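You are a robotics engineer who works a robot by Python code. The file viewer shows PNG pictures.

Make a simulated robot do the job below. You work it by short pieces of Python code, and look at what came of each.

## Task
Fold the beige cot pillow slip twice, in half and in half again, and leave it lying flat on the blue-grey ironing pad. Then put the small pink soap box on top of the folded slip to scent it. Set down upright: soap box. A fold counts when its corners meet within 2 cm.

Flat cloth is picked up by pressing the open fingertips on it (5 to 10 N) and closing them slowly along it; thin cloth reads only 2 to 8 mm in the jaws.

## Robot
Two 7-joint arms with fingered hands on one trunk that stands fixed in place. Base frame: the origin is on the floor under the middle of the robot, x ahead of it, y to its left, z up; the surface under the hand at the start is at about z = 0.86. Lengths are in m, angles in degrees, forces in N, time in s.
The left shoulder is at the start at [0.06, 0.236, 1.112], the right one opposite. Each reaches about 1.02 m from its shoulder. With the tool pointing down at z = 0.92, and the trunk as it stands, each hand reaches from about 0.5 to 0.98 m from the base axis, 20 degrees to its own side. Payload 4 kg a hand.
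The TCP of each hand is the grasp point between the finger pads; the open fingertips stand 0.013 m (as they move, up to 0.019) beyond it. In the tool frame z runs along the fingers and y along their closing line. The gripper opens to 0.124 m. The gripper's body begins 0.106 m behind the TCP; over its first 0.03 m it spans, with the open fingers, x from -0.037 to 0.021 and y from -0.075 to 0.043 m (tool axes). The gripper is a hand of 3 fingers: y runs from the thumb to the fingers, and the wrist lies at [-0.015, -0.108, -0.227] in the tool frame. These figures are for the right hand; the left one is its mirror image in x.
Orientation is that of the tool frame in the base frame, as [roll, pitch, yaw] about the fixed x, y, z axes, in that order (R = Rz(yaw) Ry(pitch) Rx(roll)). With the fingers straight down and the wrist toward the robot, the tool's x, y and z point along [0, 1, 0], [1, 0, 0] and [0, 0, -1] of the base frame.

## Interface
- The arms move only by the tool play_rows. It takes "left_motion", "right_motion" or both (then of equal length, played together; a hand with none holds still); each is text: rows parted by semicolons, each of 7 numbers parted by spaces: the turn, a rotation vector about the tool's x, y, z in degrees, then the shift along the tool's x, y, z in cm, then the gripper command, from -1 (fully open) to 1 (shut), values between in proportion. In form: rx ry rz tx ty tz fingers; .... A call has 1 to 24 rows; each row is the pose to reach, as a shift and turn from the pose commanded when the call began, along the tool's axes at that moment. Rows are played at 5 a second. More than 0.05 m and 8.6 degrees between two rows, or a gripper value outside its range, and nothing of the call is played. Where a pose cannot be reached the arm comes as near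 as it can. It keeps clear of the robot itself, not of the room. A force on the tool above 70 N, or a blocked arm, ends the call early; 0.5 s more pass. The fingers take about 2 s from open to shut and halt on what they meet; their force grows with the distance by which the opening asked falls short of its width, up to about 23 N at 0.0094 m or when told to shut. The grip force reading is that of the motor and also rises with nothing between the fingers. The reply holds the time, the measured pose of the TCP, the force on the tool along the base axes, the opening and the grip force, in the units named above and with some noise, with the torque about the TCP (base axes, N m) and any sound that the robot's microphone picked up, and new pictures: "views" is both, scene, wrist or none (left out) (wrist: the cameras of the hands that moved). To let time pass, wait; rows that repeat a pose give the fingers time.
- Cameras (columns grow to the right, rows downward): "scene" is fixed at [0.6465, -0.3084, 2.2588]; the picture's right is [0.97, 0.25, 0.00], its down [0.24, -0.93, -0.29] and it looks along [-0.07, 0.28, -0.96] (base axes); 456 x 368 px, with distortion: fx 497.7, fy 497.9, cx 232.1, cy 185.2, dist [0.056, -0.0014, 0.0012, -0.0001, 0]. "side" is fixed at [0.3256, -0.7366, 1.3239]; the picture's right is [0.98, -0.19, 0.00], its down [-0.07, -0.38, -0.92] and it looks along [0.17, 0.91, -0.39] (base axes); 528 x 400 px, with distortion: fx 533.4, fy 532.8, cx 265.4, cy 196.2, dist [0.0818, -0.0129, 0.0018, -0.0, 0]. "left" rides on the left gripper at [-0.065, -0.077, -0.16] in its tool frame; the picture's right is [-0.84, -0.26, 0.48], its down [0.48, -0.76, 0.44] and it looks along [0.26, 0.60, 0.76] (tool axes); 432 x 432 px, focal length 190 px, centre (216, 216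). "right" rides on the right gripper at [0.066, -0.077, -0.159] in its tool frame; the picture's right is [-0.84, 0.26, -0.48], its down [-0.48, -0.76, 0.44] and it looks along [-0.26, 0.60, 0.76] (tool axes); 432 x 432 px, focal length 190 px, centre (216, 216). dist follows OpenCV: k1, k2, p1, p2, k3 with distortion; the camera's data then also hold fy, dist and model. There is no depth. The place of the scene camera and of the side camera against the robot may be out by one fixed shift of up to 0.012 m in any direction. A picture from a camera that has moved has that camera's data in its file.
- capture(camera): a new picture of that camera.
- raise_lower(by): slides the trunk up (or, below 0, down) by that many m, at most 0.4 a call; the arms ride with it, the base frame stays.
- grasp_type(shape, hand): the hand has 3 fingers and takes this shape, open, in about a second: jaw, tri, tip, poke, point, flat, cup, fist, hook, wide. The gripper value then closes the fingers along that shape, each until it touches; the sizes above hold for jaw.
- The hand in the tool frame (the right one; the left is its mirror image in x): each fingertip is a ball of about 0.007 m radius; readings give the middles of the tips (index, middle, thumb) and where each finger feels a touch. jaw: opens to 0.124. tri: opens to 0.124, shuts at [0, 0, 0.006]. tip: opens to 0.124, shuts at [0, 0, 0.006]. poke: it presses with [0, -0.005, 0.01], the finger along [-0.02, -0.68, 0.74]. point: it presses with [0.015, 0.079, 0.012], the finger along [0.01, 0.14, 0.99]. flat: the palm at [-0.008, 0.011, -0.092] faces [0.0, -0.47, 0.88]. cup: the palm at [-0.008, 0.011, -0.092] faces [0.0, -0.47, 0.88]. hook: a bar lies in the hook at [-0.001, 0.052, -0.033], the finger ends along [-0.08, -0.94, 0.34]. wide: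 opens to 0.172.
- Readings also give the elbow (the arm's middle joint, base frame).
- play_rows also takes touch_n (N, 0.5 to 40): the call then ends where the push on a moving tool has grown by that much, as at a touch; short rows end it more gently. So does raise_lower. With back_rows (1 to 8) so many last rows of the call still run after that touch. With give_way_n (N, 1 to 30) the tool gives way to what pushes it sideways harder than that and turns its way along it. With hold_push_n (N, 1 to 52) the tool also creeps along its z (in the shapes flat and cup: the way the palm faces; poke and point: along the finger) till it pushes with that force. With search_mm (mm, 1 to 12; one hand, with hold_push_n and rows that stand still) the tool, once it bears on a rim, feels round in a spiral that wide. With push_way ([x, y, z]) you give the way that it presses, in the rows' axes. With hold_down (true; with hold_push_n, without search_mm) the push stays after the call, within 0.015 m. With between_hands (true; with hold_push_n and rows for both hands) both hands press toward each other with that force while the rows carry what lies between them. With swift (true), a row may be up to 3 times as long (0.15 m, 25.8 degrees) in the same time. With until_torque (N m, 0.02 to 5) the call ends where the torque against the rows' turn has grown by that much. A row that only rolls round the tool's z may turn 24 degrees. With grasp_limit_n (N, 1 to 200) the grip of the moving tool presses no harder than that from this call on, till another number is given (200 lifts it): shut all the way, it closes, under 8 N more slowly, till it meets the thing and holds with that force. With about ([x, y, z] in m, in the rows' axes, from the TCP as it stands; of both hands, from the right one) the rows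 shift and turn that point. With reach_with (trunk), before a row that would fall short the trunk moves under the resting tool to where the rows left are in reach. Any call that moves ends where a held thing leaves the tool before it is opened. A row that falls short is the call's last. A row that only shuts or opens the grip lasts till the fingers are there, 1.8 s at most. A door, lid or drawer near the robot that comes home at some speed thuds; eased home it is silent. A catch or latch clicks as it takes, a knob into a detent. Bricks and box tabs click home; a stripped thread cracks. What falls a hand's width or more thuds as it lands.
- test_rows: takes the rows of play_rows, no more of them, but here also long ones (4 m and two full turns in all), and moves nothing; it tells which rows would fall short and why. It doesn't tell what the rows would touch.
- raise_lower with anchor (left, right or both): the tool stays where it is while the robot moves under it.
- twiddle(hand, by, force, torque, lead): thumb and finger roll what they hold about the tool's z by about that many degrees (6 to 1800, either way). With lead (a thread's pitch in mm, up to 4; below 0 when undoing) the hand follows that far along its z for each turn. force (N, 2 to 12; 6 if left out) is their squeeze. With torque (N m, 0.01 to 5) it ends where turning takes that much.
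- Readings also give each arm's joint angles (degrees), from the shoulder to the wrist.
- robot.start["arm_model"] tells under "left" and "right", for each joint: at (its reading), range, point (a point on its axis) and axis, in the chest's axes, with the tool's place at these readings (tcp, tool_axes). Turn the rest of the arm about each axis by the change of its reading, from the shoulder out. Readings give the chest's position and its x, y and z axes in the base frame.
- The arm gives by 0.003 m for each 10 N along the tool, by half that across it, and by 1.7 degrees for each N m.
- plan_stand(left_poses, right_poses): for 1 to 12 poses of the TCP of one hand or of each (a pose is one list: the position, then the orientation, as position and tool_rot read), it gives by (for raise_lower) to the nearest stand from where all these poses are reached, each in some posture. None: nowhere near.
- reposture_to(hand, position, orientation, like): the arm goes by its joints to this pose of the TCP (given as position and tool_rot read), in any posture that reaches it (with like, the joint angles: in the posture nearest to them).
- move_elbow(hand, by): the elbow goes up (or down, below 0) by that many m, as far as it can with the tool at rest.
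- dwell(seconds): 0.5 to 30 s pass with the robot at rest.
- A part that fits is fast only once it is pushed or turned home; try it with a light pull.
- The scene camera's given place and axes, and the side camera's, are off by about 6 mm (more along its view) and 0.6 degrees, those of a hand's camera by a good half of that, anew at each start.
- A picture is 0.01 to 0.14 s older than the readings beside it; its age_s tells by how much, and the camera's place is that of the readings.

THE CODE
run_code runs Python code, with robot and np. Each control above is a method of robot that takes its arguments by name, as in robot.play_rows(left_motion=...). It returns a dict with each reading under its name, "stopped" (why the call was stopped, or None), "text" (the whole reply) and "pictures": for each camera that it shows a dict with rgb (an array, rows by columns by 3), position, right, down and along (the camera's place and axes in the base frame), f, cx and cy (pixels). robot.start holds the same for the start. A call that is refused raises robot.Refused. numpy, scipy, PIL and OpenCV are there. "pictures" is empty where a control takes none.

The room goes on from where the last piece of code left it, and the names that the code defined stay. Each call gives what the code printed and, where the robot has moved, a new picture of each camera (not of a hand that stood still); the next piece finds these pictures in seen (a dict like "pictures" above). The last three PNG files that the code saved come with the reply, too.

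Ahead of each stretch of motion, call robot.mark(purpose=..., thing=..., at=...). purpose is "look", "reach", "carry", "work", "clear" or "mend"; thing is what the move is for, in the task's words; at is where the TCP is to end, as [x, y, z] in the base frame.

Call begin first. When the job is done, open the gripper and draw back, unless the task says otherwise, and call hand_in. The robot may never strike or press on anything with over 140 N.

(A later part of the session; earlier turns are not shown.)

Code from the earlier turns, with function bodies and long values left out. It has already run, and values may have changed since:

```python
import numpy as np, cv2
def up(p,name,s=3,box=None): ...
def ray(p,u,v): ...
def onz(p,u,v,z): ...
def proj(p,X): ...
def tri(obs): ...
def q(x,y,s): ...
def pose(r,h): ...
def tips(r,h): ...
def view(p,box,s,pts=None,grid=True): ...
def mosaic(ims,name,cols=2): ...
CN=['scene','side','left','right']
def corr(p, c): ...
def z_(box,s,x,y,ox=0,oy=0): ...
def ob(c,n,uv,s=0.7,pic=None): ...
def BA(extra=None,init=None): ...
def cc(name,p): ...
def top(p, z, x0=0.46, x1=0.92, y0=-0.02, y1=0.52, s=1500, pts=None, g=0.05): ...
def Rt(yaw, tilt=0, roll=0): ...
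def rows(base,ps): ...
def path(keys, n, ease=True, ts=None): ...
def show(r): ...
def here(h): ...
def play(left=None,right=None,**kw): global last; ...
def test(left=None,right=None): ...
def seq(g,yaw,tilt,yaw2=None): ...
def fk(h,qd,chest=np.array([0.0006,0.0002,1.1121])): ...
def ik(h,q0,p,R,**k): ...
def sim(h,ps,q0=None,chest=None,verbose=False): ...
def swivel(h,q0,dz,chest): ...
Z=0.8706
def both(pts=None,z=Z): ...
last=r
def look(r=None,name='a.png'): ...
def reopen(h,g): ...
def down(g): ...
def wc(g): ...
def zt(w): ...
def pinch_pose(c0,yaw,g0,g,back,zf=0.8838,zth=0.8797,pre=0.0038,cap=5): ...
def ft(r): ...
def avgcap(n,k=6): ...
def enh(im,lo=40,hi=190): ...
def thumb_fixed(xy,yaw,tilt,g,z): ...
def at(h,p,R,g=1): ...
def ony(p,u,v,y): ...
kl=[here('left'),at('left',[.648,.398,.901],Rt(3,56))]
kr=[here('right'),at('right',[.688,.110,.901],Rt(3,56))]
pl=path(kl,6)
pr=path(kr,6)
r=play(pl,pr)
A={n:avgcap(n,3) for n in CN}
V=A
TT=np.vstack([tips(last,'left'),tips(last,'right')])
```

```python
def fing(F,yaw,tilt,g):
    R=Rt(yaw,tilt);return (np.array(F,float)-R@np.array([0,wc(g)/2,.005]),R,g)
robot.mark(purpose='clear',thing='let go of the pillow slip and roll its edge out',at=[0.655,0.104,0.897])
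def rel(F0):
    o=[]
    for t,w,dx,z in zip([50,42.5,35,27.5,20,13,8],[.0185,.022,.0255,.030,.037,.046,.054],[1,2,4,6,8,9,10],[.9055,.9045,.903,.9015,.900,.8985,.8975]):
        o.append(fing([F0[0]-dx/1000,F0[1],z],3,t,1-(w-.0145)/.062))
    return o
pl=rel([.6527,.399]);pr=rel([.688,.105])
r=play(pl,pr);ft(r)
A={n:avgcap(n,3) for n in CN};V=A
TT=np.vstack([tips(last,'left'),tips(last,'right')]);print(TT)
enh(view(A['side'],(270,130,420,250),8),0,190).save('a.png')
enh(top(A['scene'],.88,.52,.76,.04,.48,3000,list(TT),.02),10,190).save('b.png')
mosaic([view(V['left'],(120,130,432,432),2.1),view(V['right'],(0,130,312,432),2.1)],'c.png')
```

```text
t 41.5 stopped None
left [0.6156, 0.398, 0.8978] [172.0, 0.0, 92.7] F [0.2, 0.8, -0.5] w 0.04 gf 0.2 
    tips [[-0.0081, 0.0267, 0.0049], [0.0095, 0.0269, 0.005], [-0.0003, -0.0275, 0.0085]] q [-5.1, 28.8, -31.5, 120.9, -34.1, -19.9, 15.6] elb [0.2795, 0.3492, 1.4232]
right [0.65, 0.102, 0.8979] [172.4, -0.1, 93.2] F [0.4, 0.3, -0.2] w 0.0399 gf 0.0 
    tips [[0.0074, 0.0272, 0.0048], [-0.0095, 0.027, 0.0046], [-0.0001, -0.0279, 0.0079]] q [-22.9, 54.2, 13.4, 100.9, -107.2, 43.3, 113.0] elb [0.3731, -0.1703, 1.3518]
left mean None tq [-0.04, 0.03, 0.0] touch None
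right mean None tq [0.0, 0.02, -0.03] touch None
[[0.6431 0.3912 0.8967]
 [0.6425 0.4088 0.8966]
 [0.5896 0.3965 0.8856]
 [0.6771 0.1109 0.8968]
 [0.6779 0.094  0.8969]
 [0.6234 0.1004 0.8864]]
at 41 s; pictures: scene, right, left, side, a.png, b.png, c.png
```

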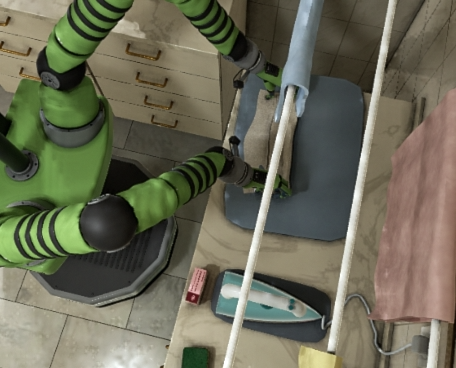

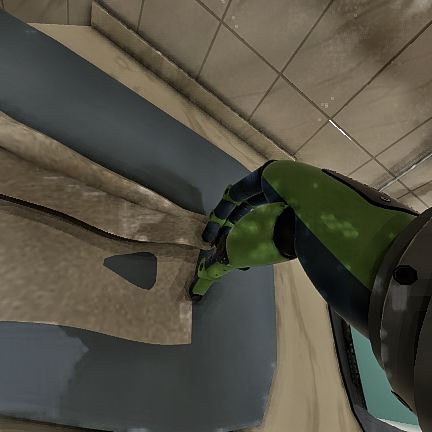

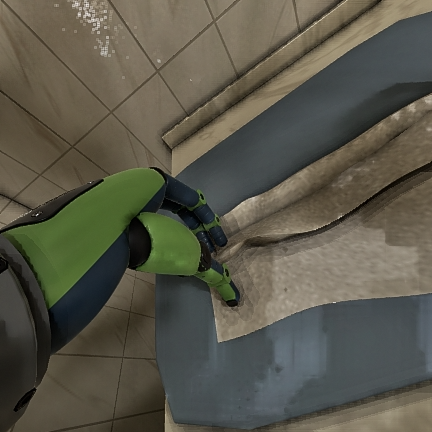

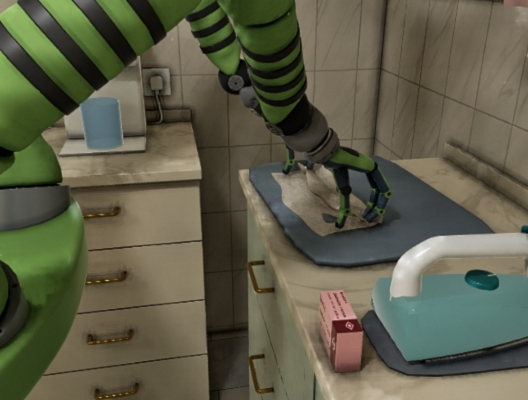

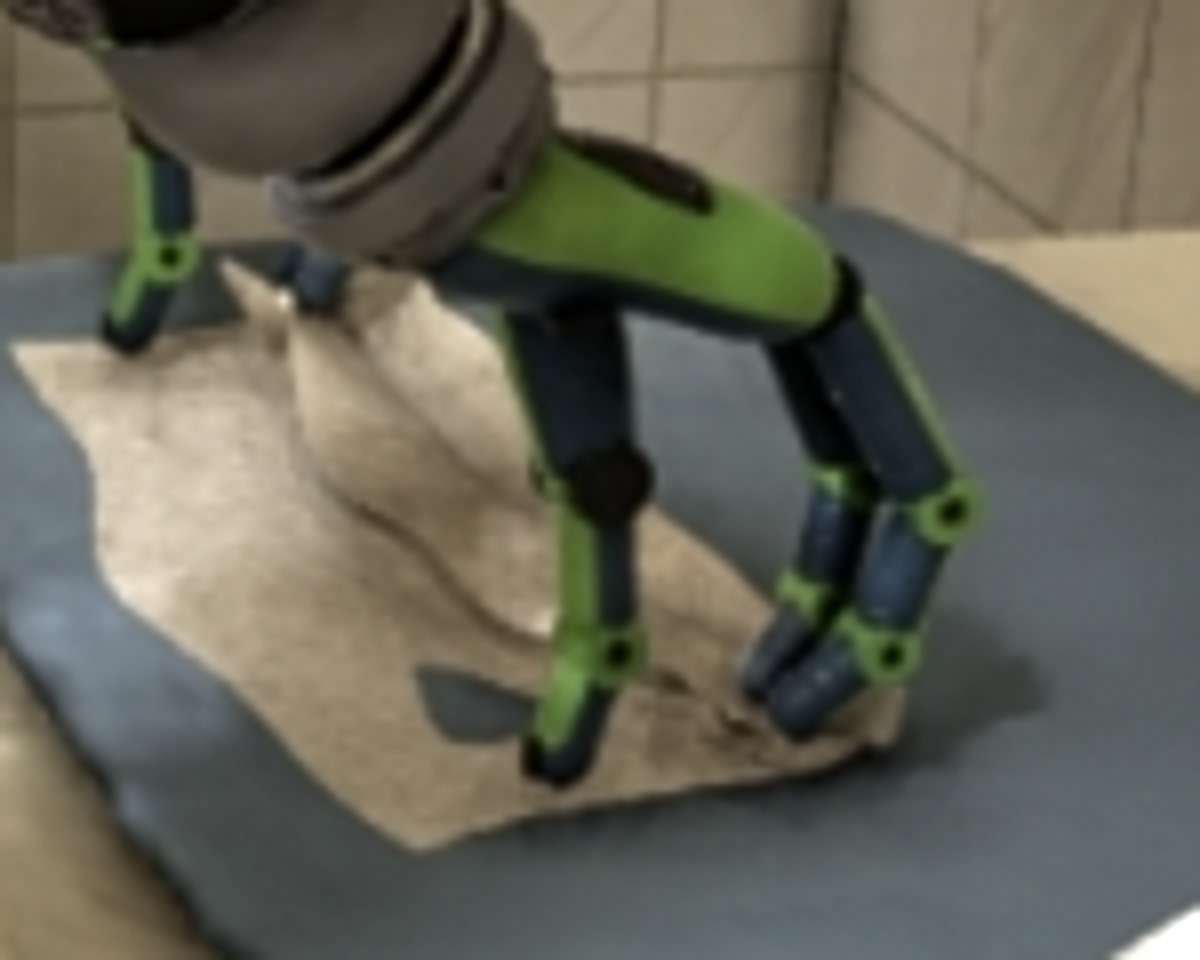

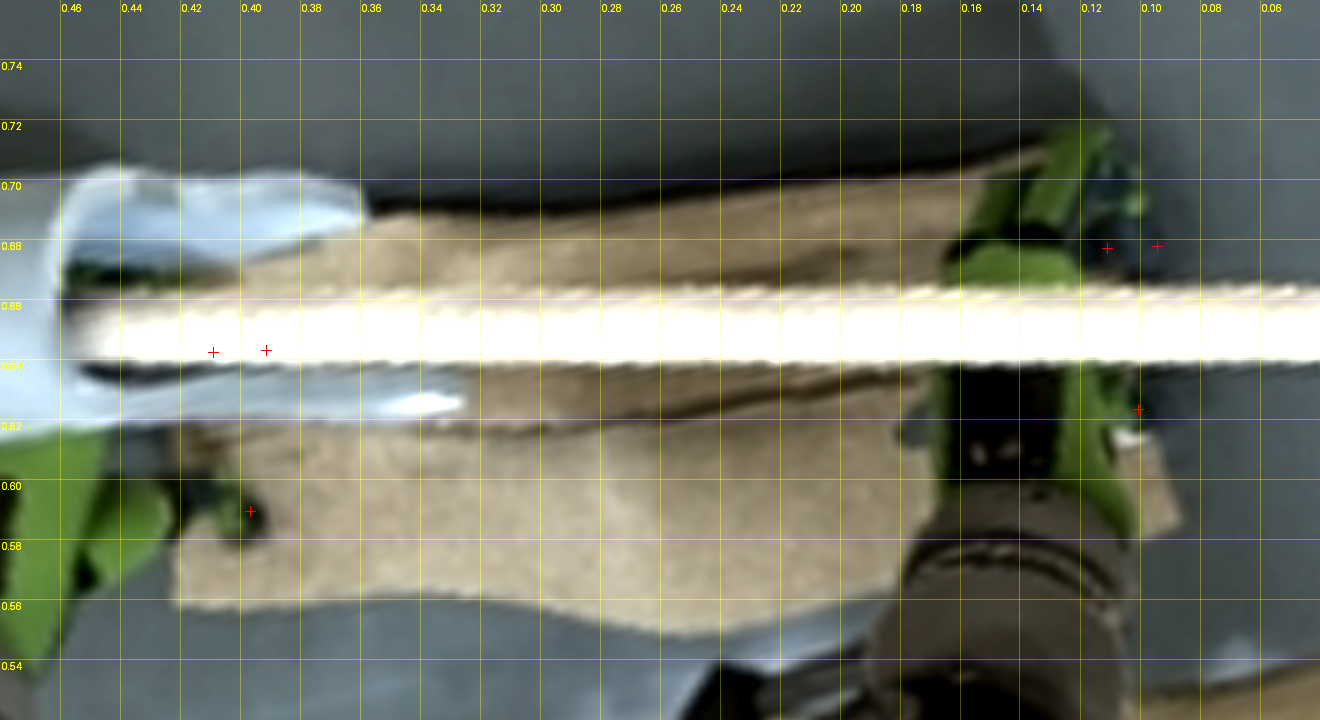

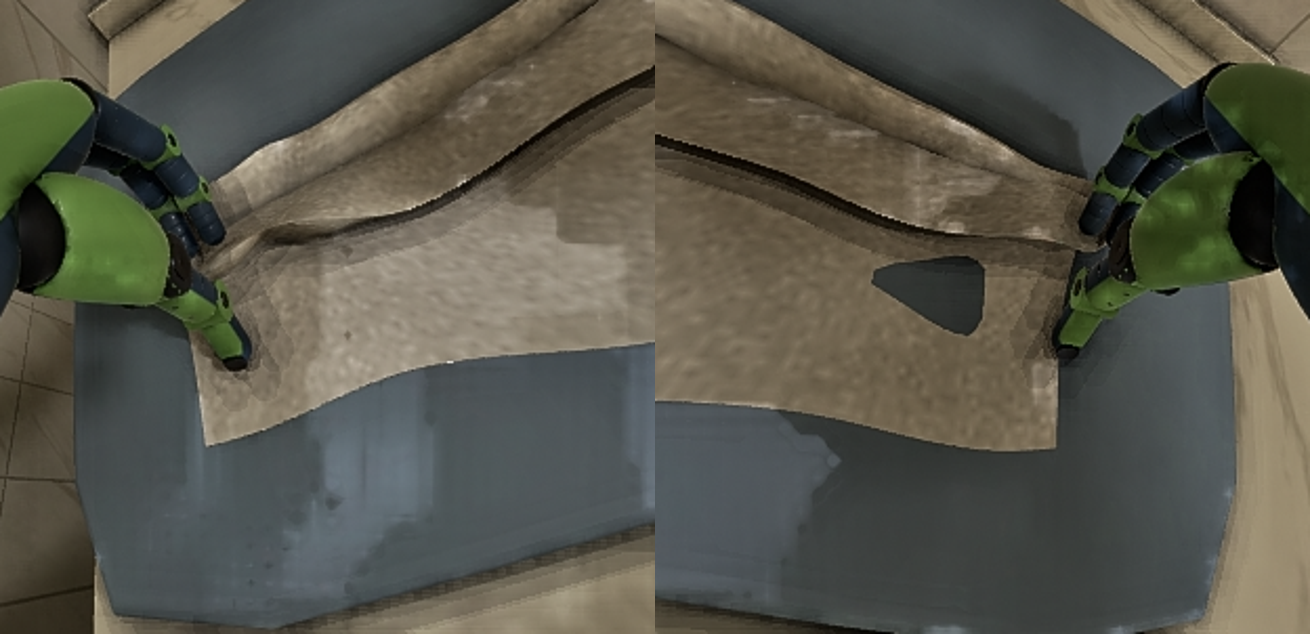

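```python
enh(view(A['left'],(180,100,432,360),5),10,190).save('a.png')
enh(view(A['right'],(0,100,250,360),5),10,170).save('b.png')
mosaic([enh(view(A['side'],(285,150,350,205),10),0,200),enh(view(A['side'],(335,185,400,240),10),0,160)],'c.png')
```

```text
at 41 s; pictures: a.png, b.png, c.png
```

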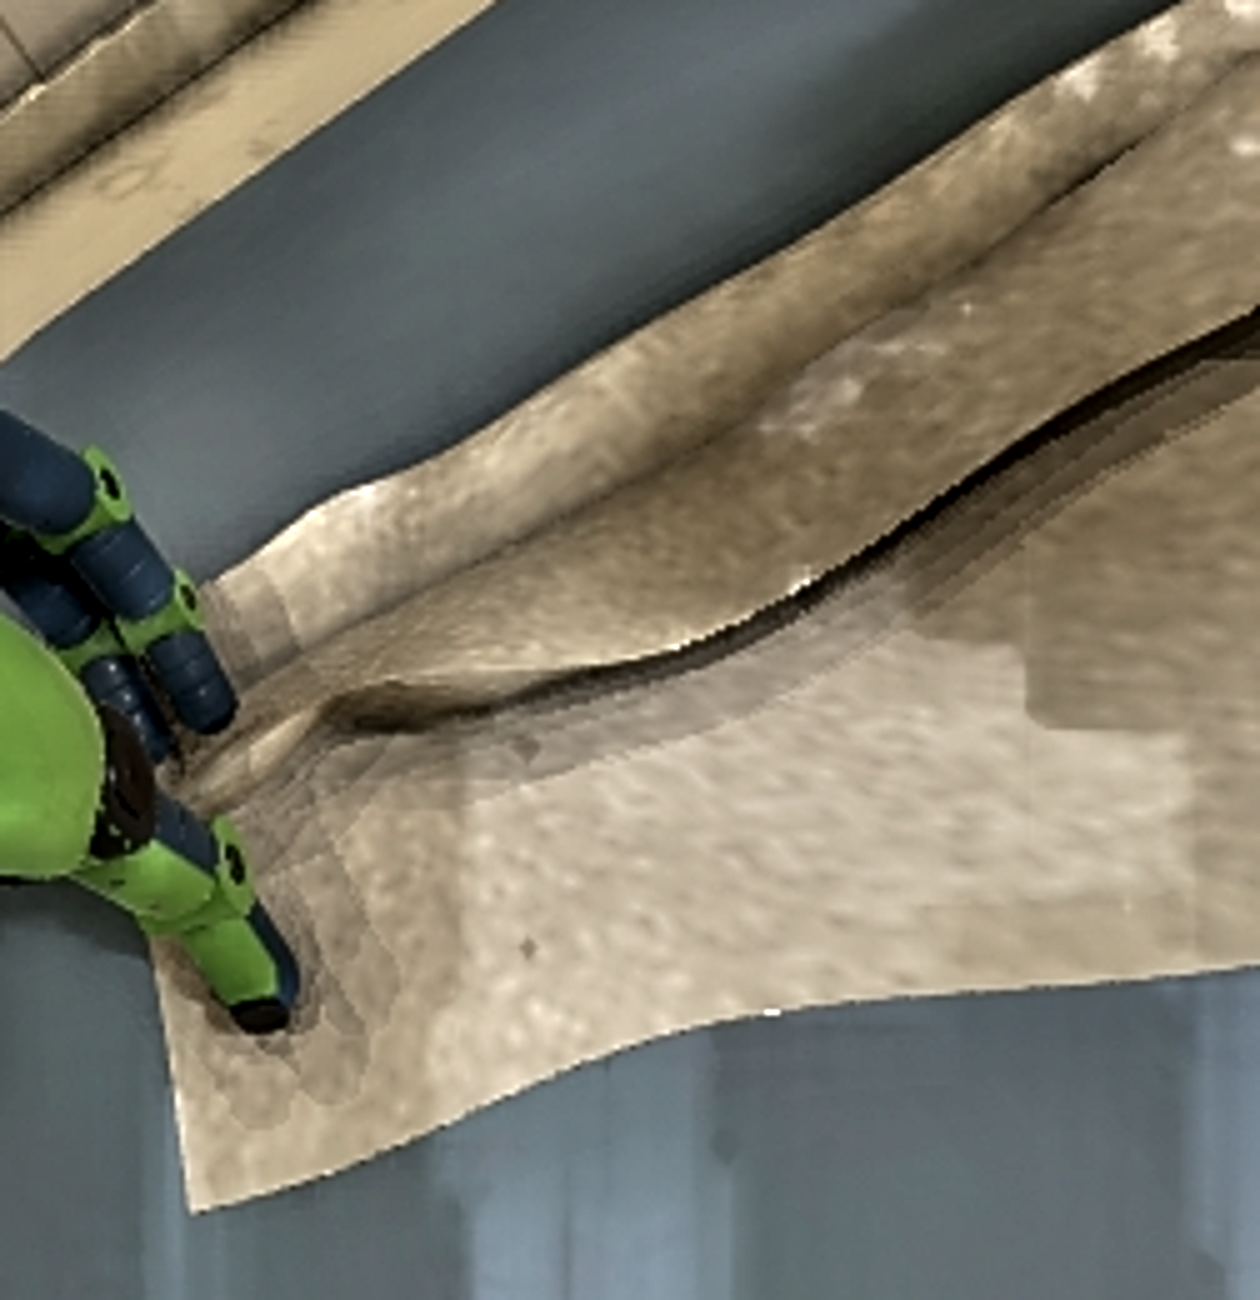

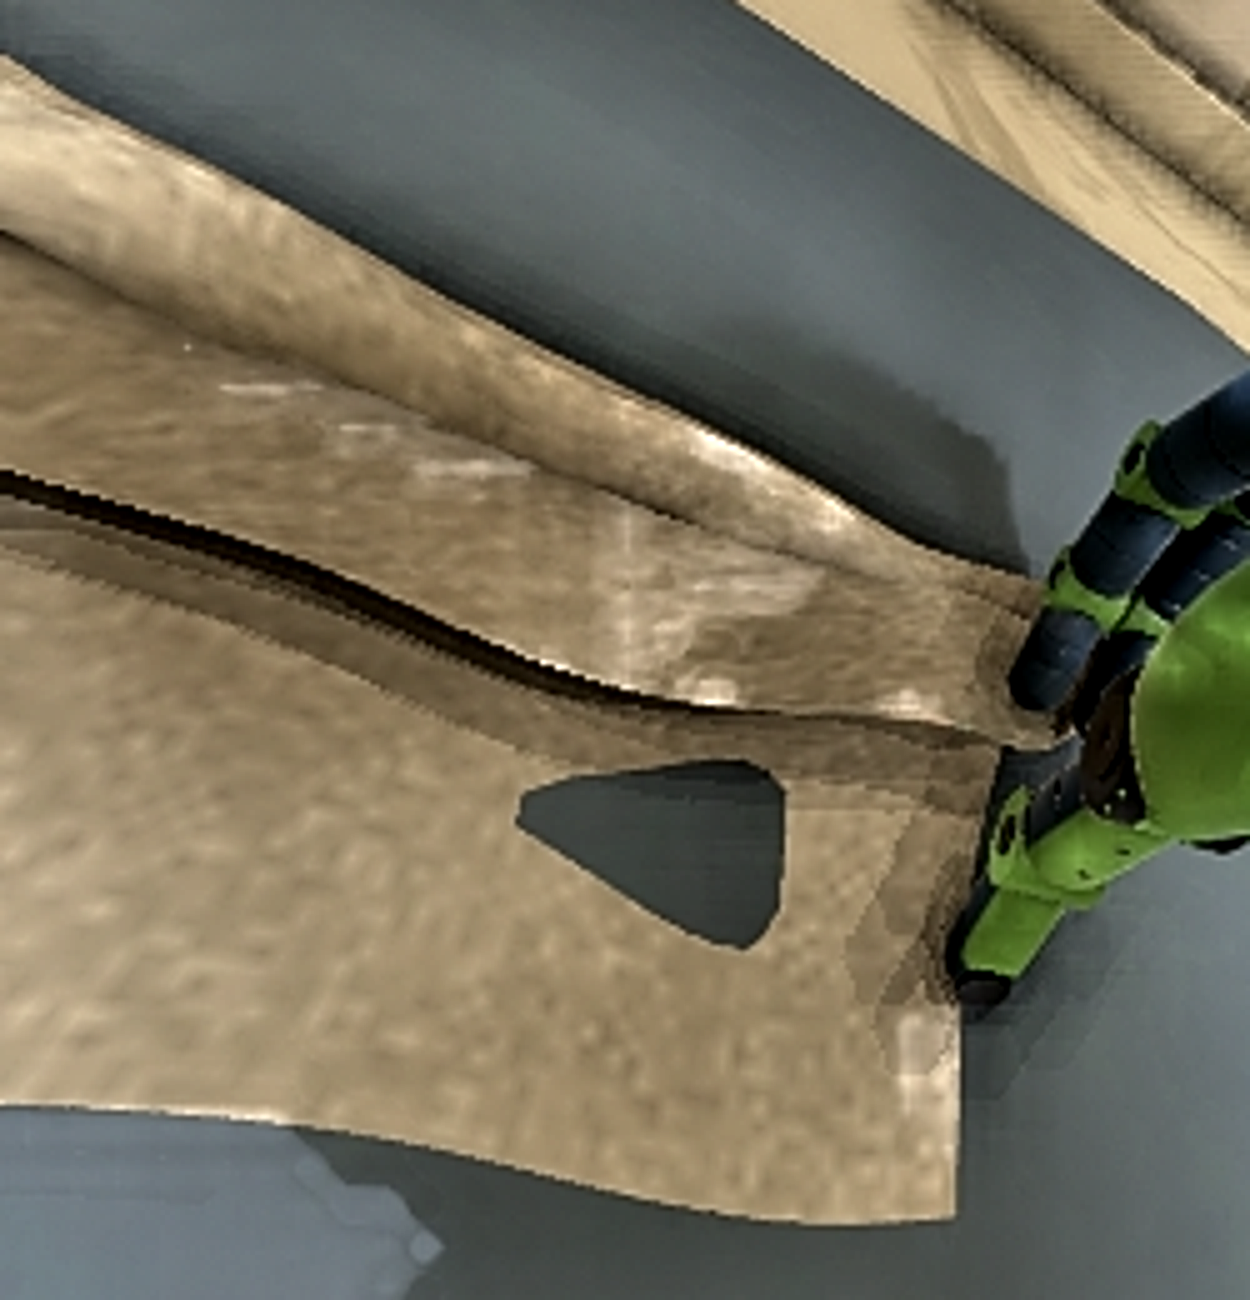

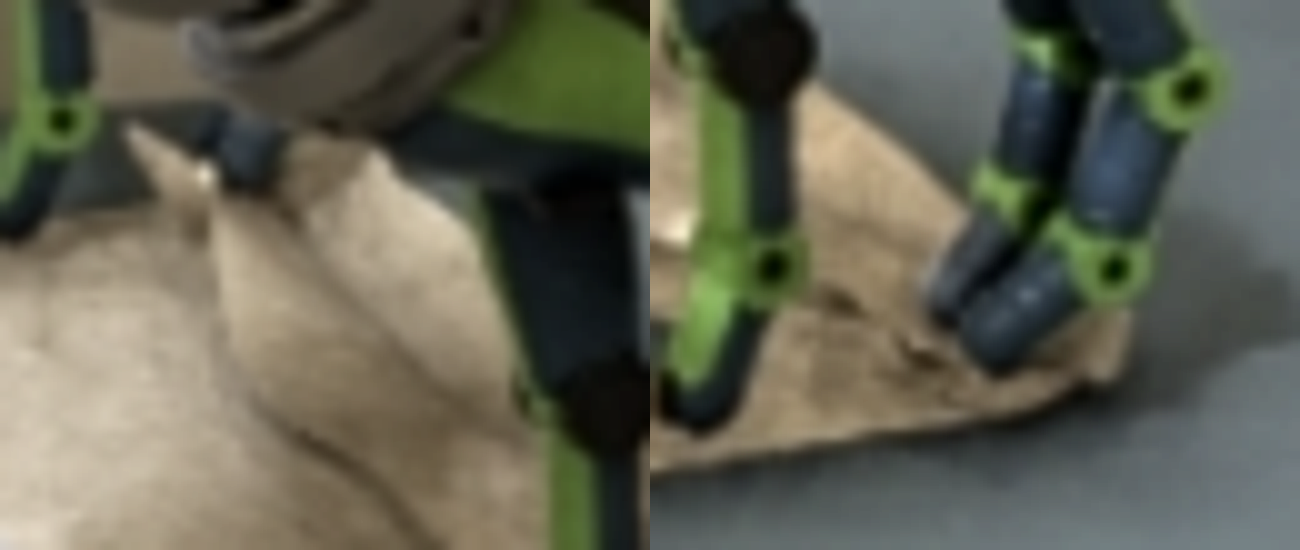

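```python
robot.mark(purpose='clear',thing='let the edge of the pillow slip spring out',at=[0.64,0.104,0.95])
pl=path([here('left'),([.603,.398,.95],Rt(3,5),.36)],5);pr=path([here('right'),([.637,.104,.95],Rt(3,5),.36)],5)
r=play(pl,pr);ft(r)
A={n:avgcap(n,3) for n in CN};V=A
TT=np.vstack([tips(last,'left'),tips(last,'right')]);print(TT)
enh(view(A['side'],(265,130,415,250),8),0,190).save('a.png')
mosaic([top(V['left'],.878,.52,.76,.24,.48,2800,list(TT),.02),top(V['right'],.878,.52,.76,.04,.28,2800,list(TT),.02)],'b.png')
```

```text
t 42.9 stopped None
left [0.6033, 0.3999, 0.9492] [174.8, 0.1, 92.7] F [-0.1, -0.8, 0.5] w 0.0399 gf 0.0 
    tips [[-0.0081, 0.0267, 0.0049], [0.0095, 0.0269, 0.005], [-0.0003, -0.0275, 0.0085]] q [-2.6, 20.0, -25.2, 120.5, -39.6, -7.4, 18.6] elb [0.231, 0.3672, 1.4473]
right [0.6363, 0.1023, 0.9482] [175.3, 0.1, 93.2] F [0.4, -0.9, 0.5] w 0.0402 gf 0.0 
    tips [[0.0074, 0.0272, 0.0048], [-0.0095, 0.027, 0.0046], [-0.0001, -0.0279, 0.0079]] q [-23.1, 48.9, 16.0, 100.7, -95.1, 43.7, 101.8] elb [0.3556, -0.1861, 1.3773]
left mean None tq [0.01, -0.01, 0.03] touch None
right mean None tq [0.02, -0.03, 0.01] touch None
[[0.6307 0.3931 0.9468]
 [0.6301 0.4107 0.9466]
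 [0.5767 0.3983 0.9382]
 [0.6633 0.1112 0.9456]
 [0.6641 0.0943 0.9458]
 [0.6092 0.1007 0.938 ]]
at 43 s; pictures: scene, right, left, side, a.png, b.png
```

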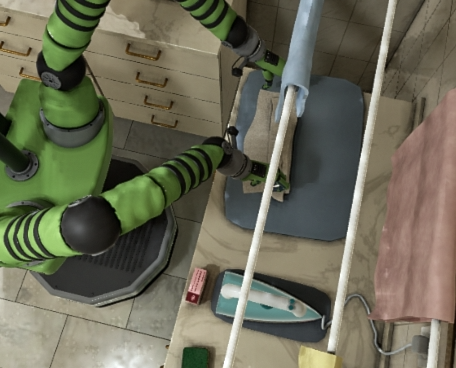

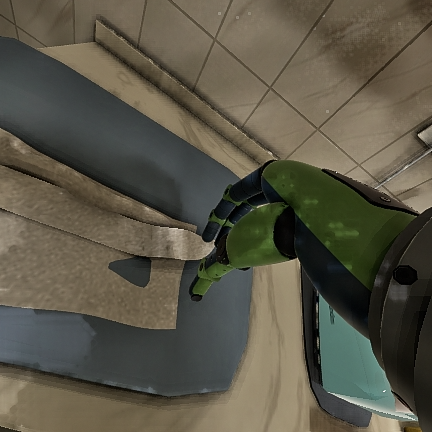

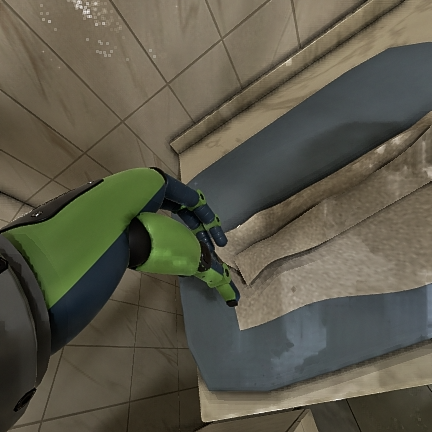

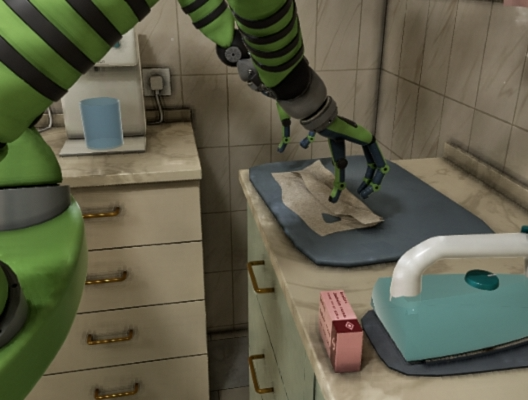

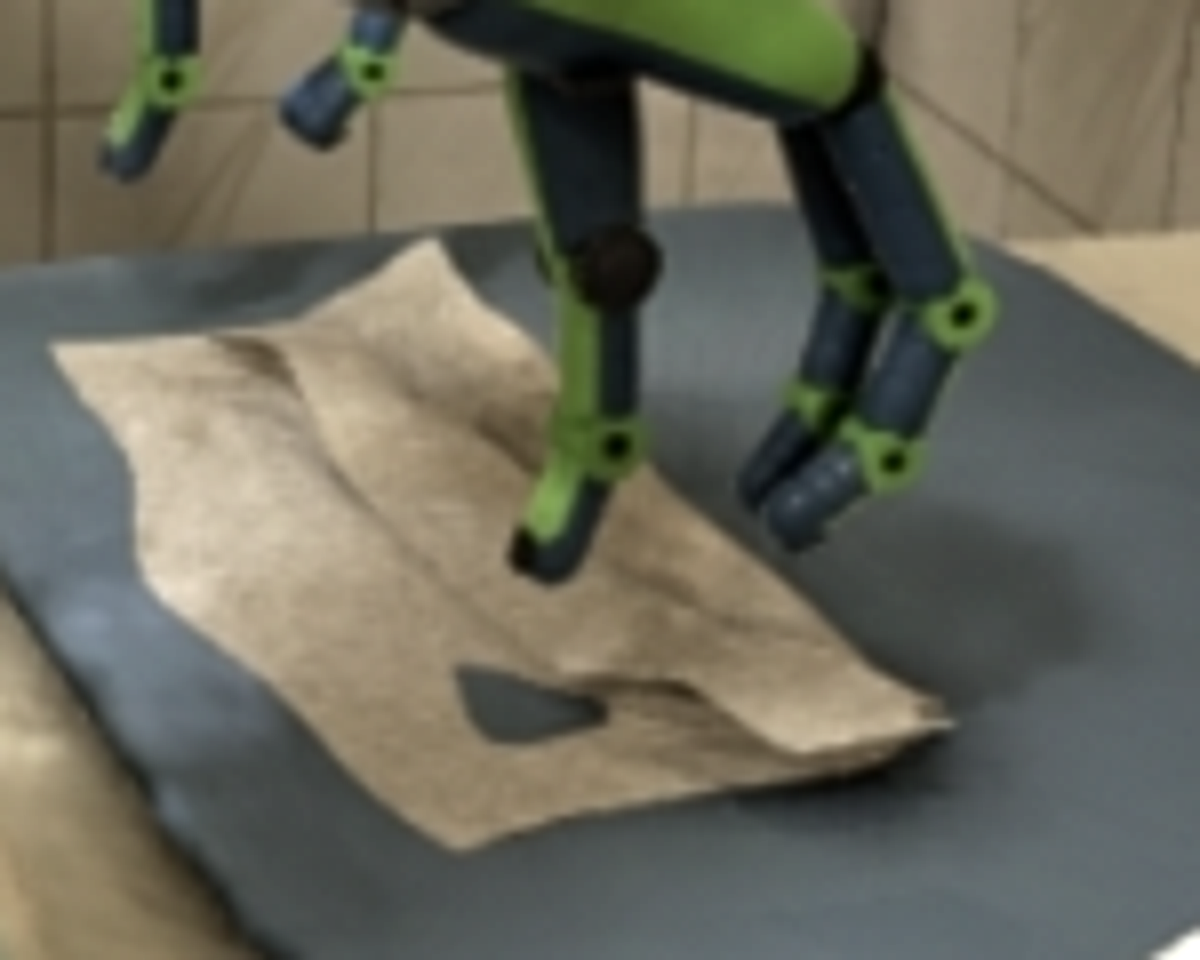

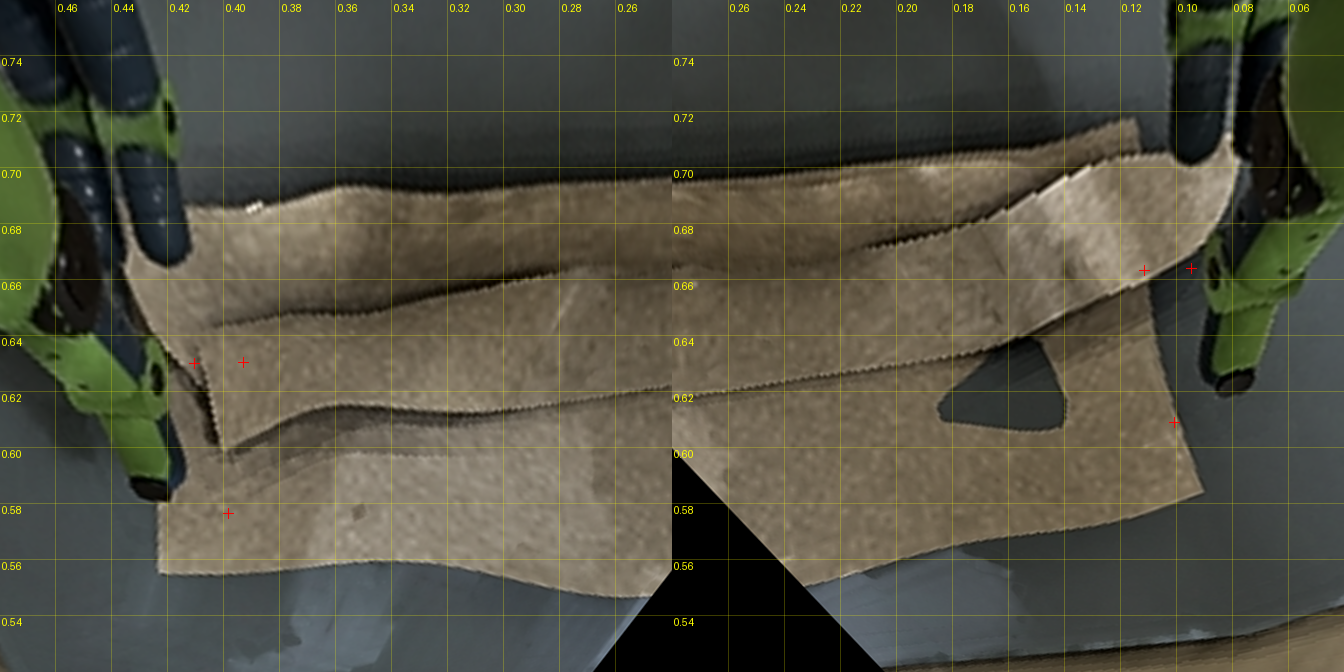

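```python
enh(view(A['left'],(200,190,320,340),8),10,190).save('a.png')
enh(view(A['right'],(110,190,230,340),8),10,170).save('b.png')
mosaic([enh(view(A['side'],(270,150,345,205),9),0,200),enh(view(A['side'],(320,190,395,245),9),0,170),enh(view(A['scene'],(250,80,315,140),9),0,200),enh(view(A['scene'],(240,150,305,210),9),0,200)],'c.png')
```

```text
at 43 s; pictures: a.png, b.png, c.png
```

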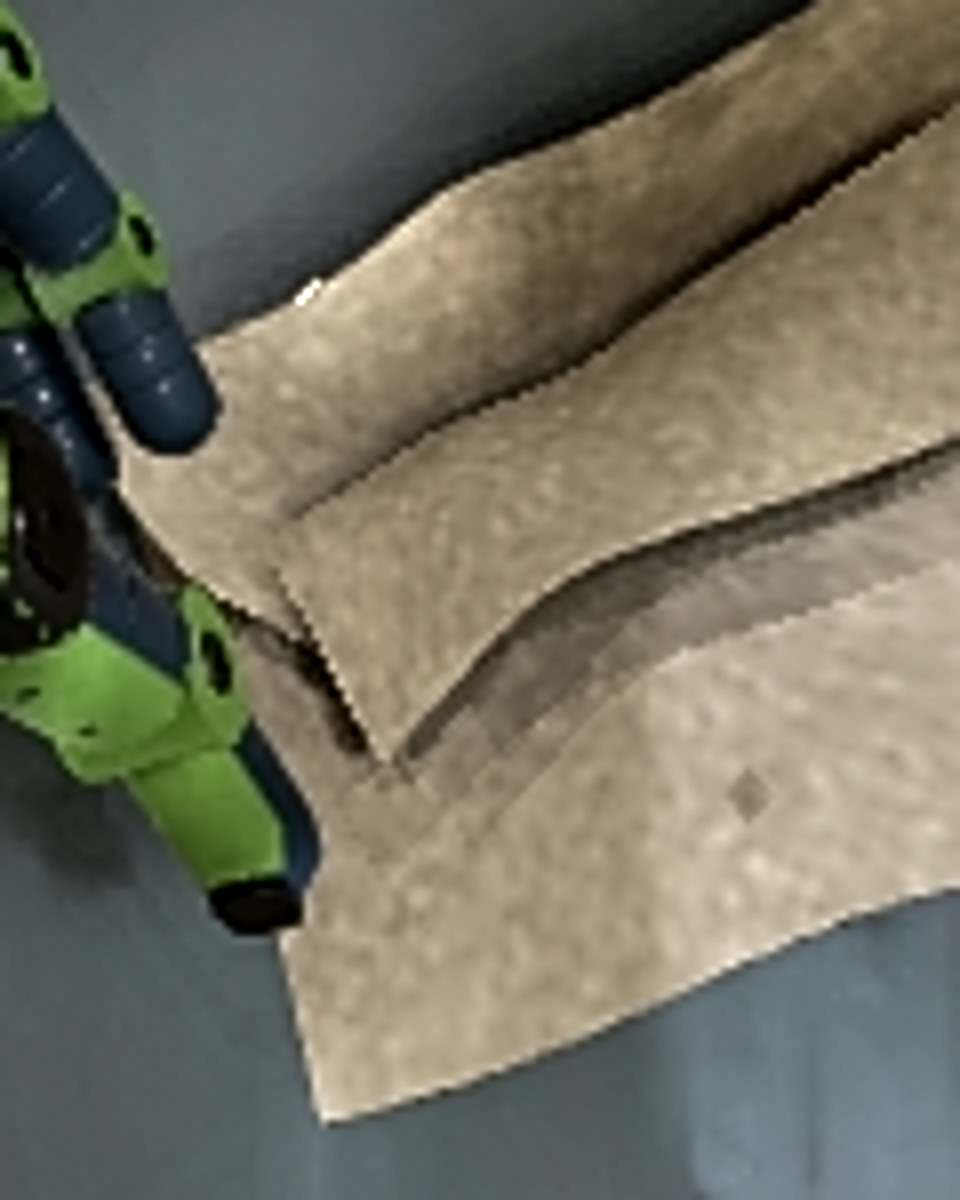

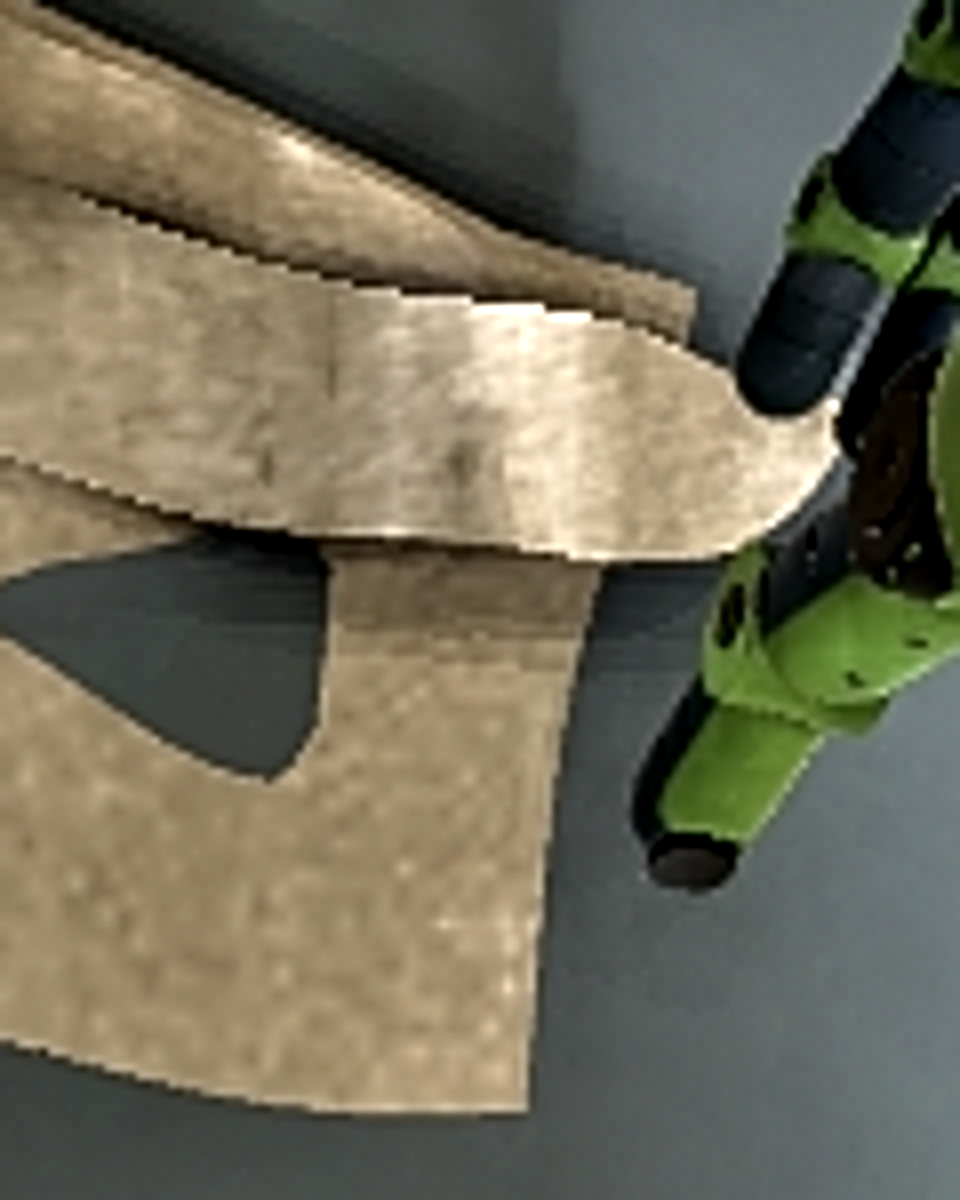

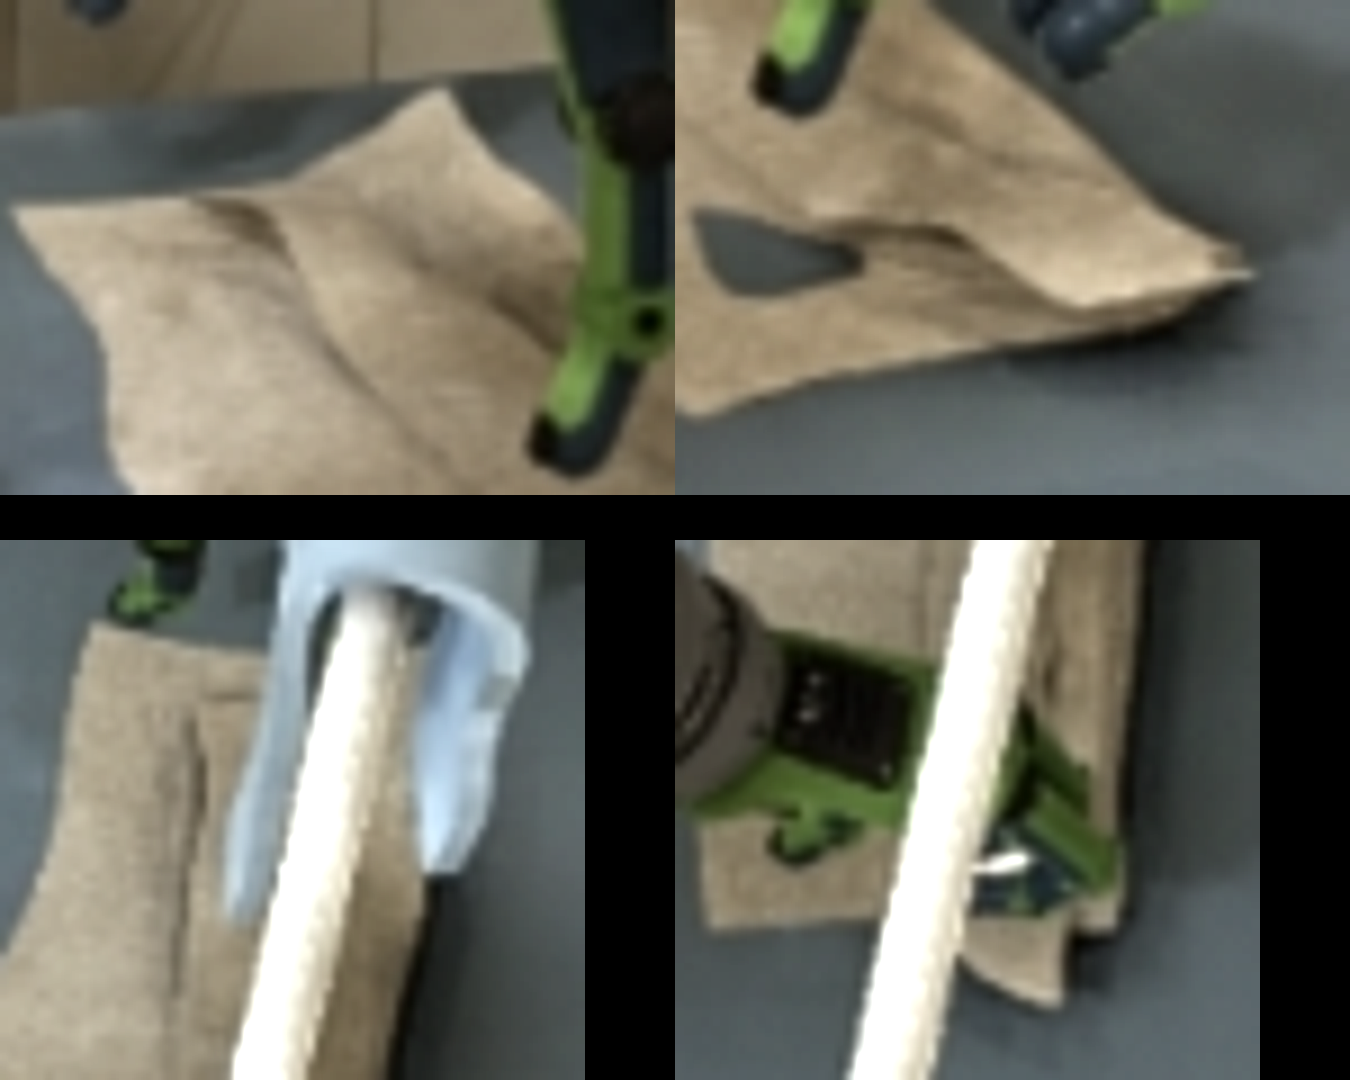

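```python
aL,aR,aS,aC=A['left'],A['right'],A['side'],A['scene']
def zr(x,y): return z_((110,190),8,x,y)
def zl(x,y): return z_((200,190),8,x,y)
print('FR tip',tri([(aS,*z_((320,190),9,1256,274,675)),(aC,*z_((240,150),9,1063,1008,675,540))]))
print('loop R end',tri([(aR,*zr(696,288)),(aC,*z_((240,150),9,1117,931,675,540))]),tri([(aR,*zr(696,288)),(aS,*z_((320,190),9,1240,248,675))]))
print('crease L end',tri([(aL,*zl(388,765)),(aC,*z_((250,80),9,194,697,0,540))]),tri([(aL,*zl(388,765)),(aS,*z_((270,150),9,190,203))]))
print('NR',tri([(aR,*zr(528,1112)),(aC,*z_((240,150),9,708,930,675,540))]),'NL',tri([(aL,*zl(324,1125)),(aC,*z_((250,80),9,92,622,0,540))]))
for y in(.425,.435,.445): print('loop L end',ony(aS,*z_((270,150),9,443,87),y))
def curve3(p1,pts1,p2,pts2):
    # for each pixel of curve 1 the depth at which it falls on curve 2
    c2=np.array(pts2,float);t=np.linspace(0,len(c2)-1,400);c2=np.stack([np.interp(t,range(len(c2)),c2[:,k]) for k in(0,1)],1)
    for uv in pts1:
        zs=np.arange(.865,.92,.0005);Xs=np.array([onz(p1,*uv,z) for z in zs]);u=proj(p2,Xs)
        d=np.linalg.norm(u[:,None]-c2[None],axis=2).min(1);i=d.argmin();print(Xs[i],round(d[i],2))
print('flap edge right')
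curve3(aR,[zr(100,197),zr(330,280),zr(480,298),zr(600,316),zr(730,370)],aC,[z_((240,150),9,x,y,675,540) for x,y in[(1040,560),(1045,640),(1050,700),(1075,860),(1070,930),(1063,1008)]])
print('loop')
curve3(aR,[zr(50,0),zr(250,108),zr(480,220),zr(600,262)],aC,[z_((240,150),9,x,y,675,540) for x,y in[(1145,540),(1135,660),(1122,780),(1120,860),(1117,931)]])
print('crease right')
curve3(aR,[zr(200,520),zr(330,537),zr(450,542),zr(580,557),zr(730,555)],aS,[z_((320,190),9,x,y,675) for x,y in[(740,175),(815,218),(900,222),(960,232),(1010,265),(1075,305),(1170,290),(1256,274)]])
```

```text
FR tip (array([0.7002, 0.0832, 0.8954]), [0.0, 0.0])
loop R end (array([0.7125, 0.1158, 0.8847]), [0.0007, 0.0007]) (array([0.7118, 0.1166, 0.8851]), [0.0007, 0.0007])
crease L end (array([0.5973, 0.3997, 0.8823]), [0.0015, 0.0015]) (array([0.5986, 0.3994, 0.8789]), [0.0008, 0.0008])
NR (array([0.5851, 0.088 , 0.8728]), [0.0, 0.0]) NL (array([0.557 , 0.4278, 0.8676]), [0.0005, 0.0005])
loop L end [0.6739 0.425  0.8974]
loop L end [0.6769 0.435  0.8938]
loop L end [0.6798 0.445  0.8901]
flap edge right
[0.6692 0.2061 0.8845] 0.03
[0.6819 0.1716 0.8755] 0.02
[0.689  0.1492 0.8825] 0.04
[0.6945 0.1304 0.888 ] 0.04
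[0.6979 0.1056 0.889 ] 0.05
loop
[0.6956 0.2314 0.8845] 0.06
[0.7001 0.1979 0.8805] 0.02
[0.7055 0.1559 0.879 ] 0.04
[0.7093 0.1338 0.8815] 0.04
crease right
[0.6364 0.1679 0.8745] 0.07
[0.6402 0.1507 0.8815] 0.04
[0.6458 0.1353 0.887 ] 0.09
[0.651  0.1173 0.8925] 0.06
[0.667  0.0931 0.887 ] 0.14
at 43 s; pictures: none, as the robot has not moved
```

```python
def thumb_at(Tp,yaw,tilt,g):
    R=Rt(yaw,tilt);w=wc(g);return (np.array(Tp,float)-R@np.array([0,-w/2,zt(w)]),R,g)
def gw(w): return 1-(w-.0145)/.062
def tp(ps,h='right'):
    p,R,g=ps;w=wc(g);s=1 if h=='right' else -1
    return np.array([p+R@[s*.008,w/2,.005],p+R@[-s*.009,w/2,.005],p+R@[0,-w/2,zt(w)]])
g0=thumb_at([.674,.098,.8965],-8,-24,gw(.047));g1=thumb_at([.676,.098,.8965],-8,-20,1)
print(tp(g0),tp(g1))
pts=list(tp(g0))+list(tp(g1))
mosaic([enh(top(aR,.891,.62,.74,.06,.18,5500,pts,.01),10,170),enh(top(aC,.891,.62,.74,.06,.18,5500,pts,.01),10,190)],'a.png')
hov=(g0[0]+[0,0,.03],g0[1],g0[2])
test(None,[hov,g0,g1]);o=sim('right',path([here('right'),hov],8)+[g0],verbose=True)
```

```text
[[0.7185 0.0998 0.8794]
 [0.7161 0.083  0.8794]
 [0.674  0.098  0.8965]] [[0.6913 0.1039 0.8934]
 [0.6889 0.0871 0.8934]
 [0.676  0.098  0.8965]]
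every row is in reach
right fingertips at the last pose, as now bent (base frame): [[0.709, 0.101, 0.885], [0.707, 0.084, 0.885], [0.656, 0.1, 0.901]]
[0.64 0.1  0.95] [-23.  50.  17.  98. -91.  44.  98.] [ 0.36 -0.19  1.37] [0.52 0.08 1.17]
[0.65 0.1  0.95] [-21.  51.  18.  95. -85.  45.  92.] [ 0.37 -0.19  1.36] [0.54 0.08 1.17]
[0.66 0.1  0.94] [-19.  54.  20.  89. -78.  47.  85.] [ 0.38 -0.19  1.35] [0.57 0.08 1.18]
[0.67 0.1  0.94] [-17.  56.  22.  83. -72.  51.  78.] [ 0.39 -0.19  1.33] [0.6  0.08 1.18]
[0.68 0.1  0.93] [-16.  60.  24.  77. -66.  55.  72.] [ 0.41 -0.19  1.31] [0.63 0.08 1.18]
[0.69 0.1  0.93] [-15.  63.  26.  70. -62.  59.  66.] [ 0.42 -0.18  1.29] [0.66 0.08 1.18]
[0.69 0.1  0.93] [-14.  66.  27.  64. -59.  63.  63.] [ 0.42 -0.18  1.27] [0.68 0.08 1.18]
[0.7  0.09 0.92] [-14.  68.  27.  60. -57.  66.  61.] [ 0.43 -0.17  1.26] [0.69 0.08 1.17]
[0.7  0.09 0.89] [-13.  70.  26.  61. -58.  63.  62.] [ 0.43 -0.17  1.25] [0.69 0.08 1.14]
at 43 s; pictures: scene, side, a.png
```

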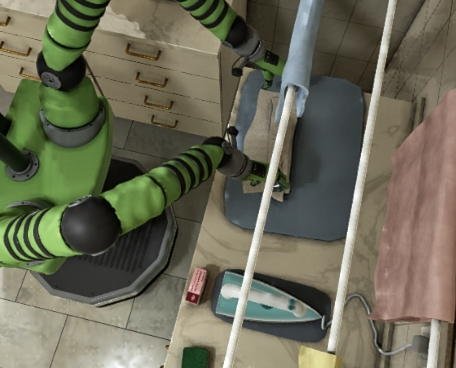

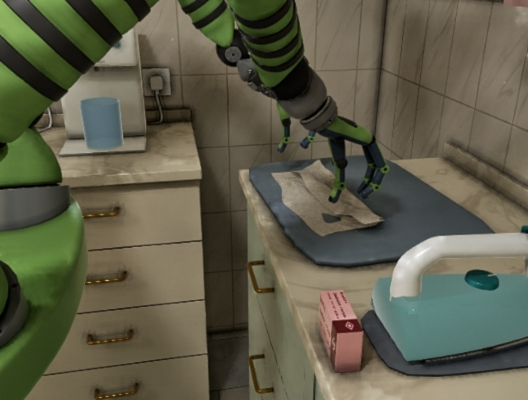

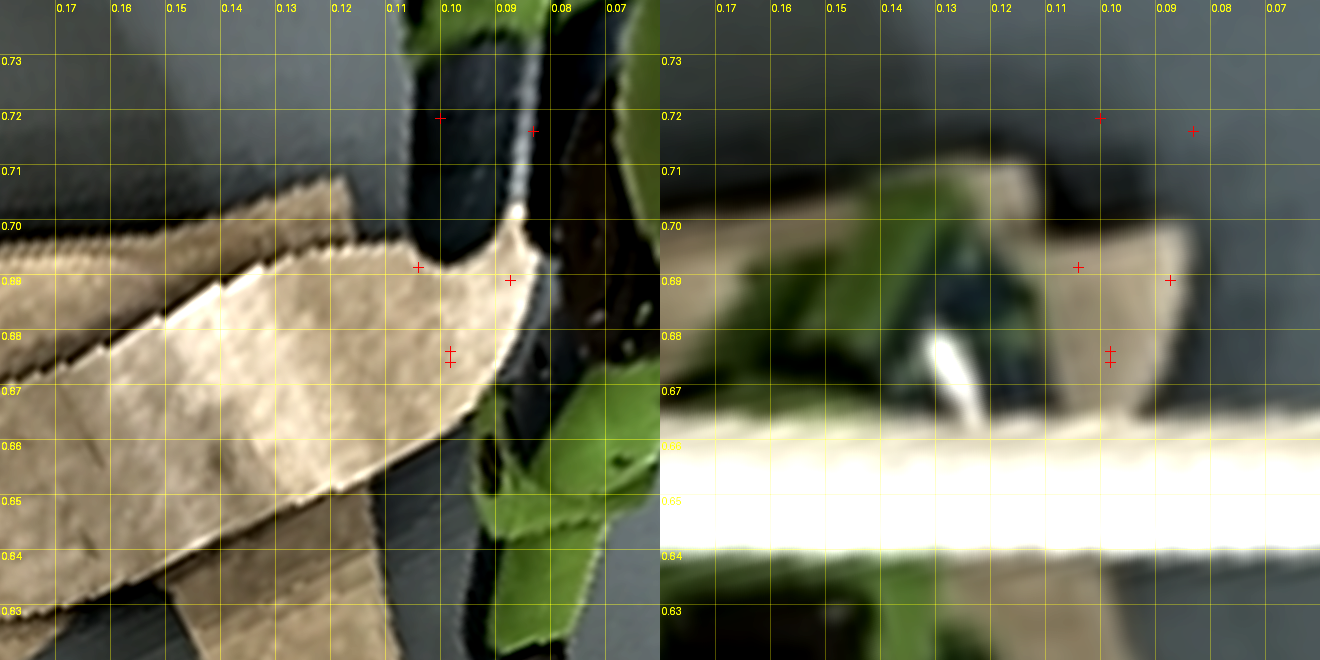

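```python
g0=thumb_at([.673,.099,.8975],-5,-24,gw(.047))
robot.mark(purpose='mend',thing='doubled-back far right corner of the pillow slip',at=list(g0[0]))
hov=(g0[0]+[-.004,0,.028],Rt(-4,-20),g0[2])
pr=path([here('right'),hov,g0],10,ts=[0,.68,1])
r=play(None,pr);ft(r)
A={n:avgcap(n,3) for n in CN};V=A
TT=np.vstack([tips(last,'left'),tips(last,'right')]);print(TT)
mosaic([enh(view(A['right'],(150,200,250,300),7,TT[3:]),10,170),enh(view(A['side'],(345,190,415,245),10,TT[3:]),0,170)],'a.png')
```

```text
t 45.5 stopped None
left [0.6032, 0.4002, 0.9494] [174.8, 0.1, 92.7] F [-0.5, -0.5, 1.1] w 0.0399 gf 0.0 
    tips [[-0.0081, 0.0267, 0.0049], [0.0095, 0.0269, 0.005], [-0.0003, -0.0275, 0.0085]] q [-2.6, 19.9, -25.3, 120.5, -39.6, -7.4, 18.6] elb [0.2291, 0.367, 1.4491]
right [0.6984, 0.0964, 0.8924] [-155.5, 0.0, 85.1] F [0.4, 0.0, 0.5] w 0.0329 gf 0.0 
    tips [[0.008, 0.0229, 0.0047], [-0.0088, 0.023, 0.0053], [-0.0011, -0.0243, 0.0079]] q [-13.8, 70.0, 26.0, 59.9, -57.1, 63.0, 57.8] elb [0.4306, -0.1703, 1.246]
left mean None tq [-0.03, -0.02, 0.01] touch None
right mean None tq [-0.02, 0.0, 0.01] touch [[0.0033, 0.0234, 0.0128], None, None]
[[0.6306 0.3934 0.947 ]
 [0.63   0.411  0.9468]
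 [0.5766 0.3986 0.9384]
 [0.7179 0.1028 0.8786]
 [0.7163 0.086  0.878 ]
 [0.673  0.0975 0.8953]]
at 46 s; pictures: scene, right, side, a.png
```

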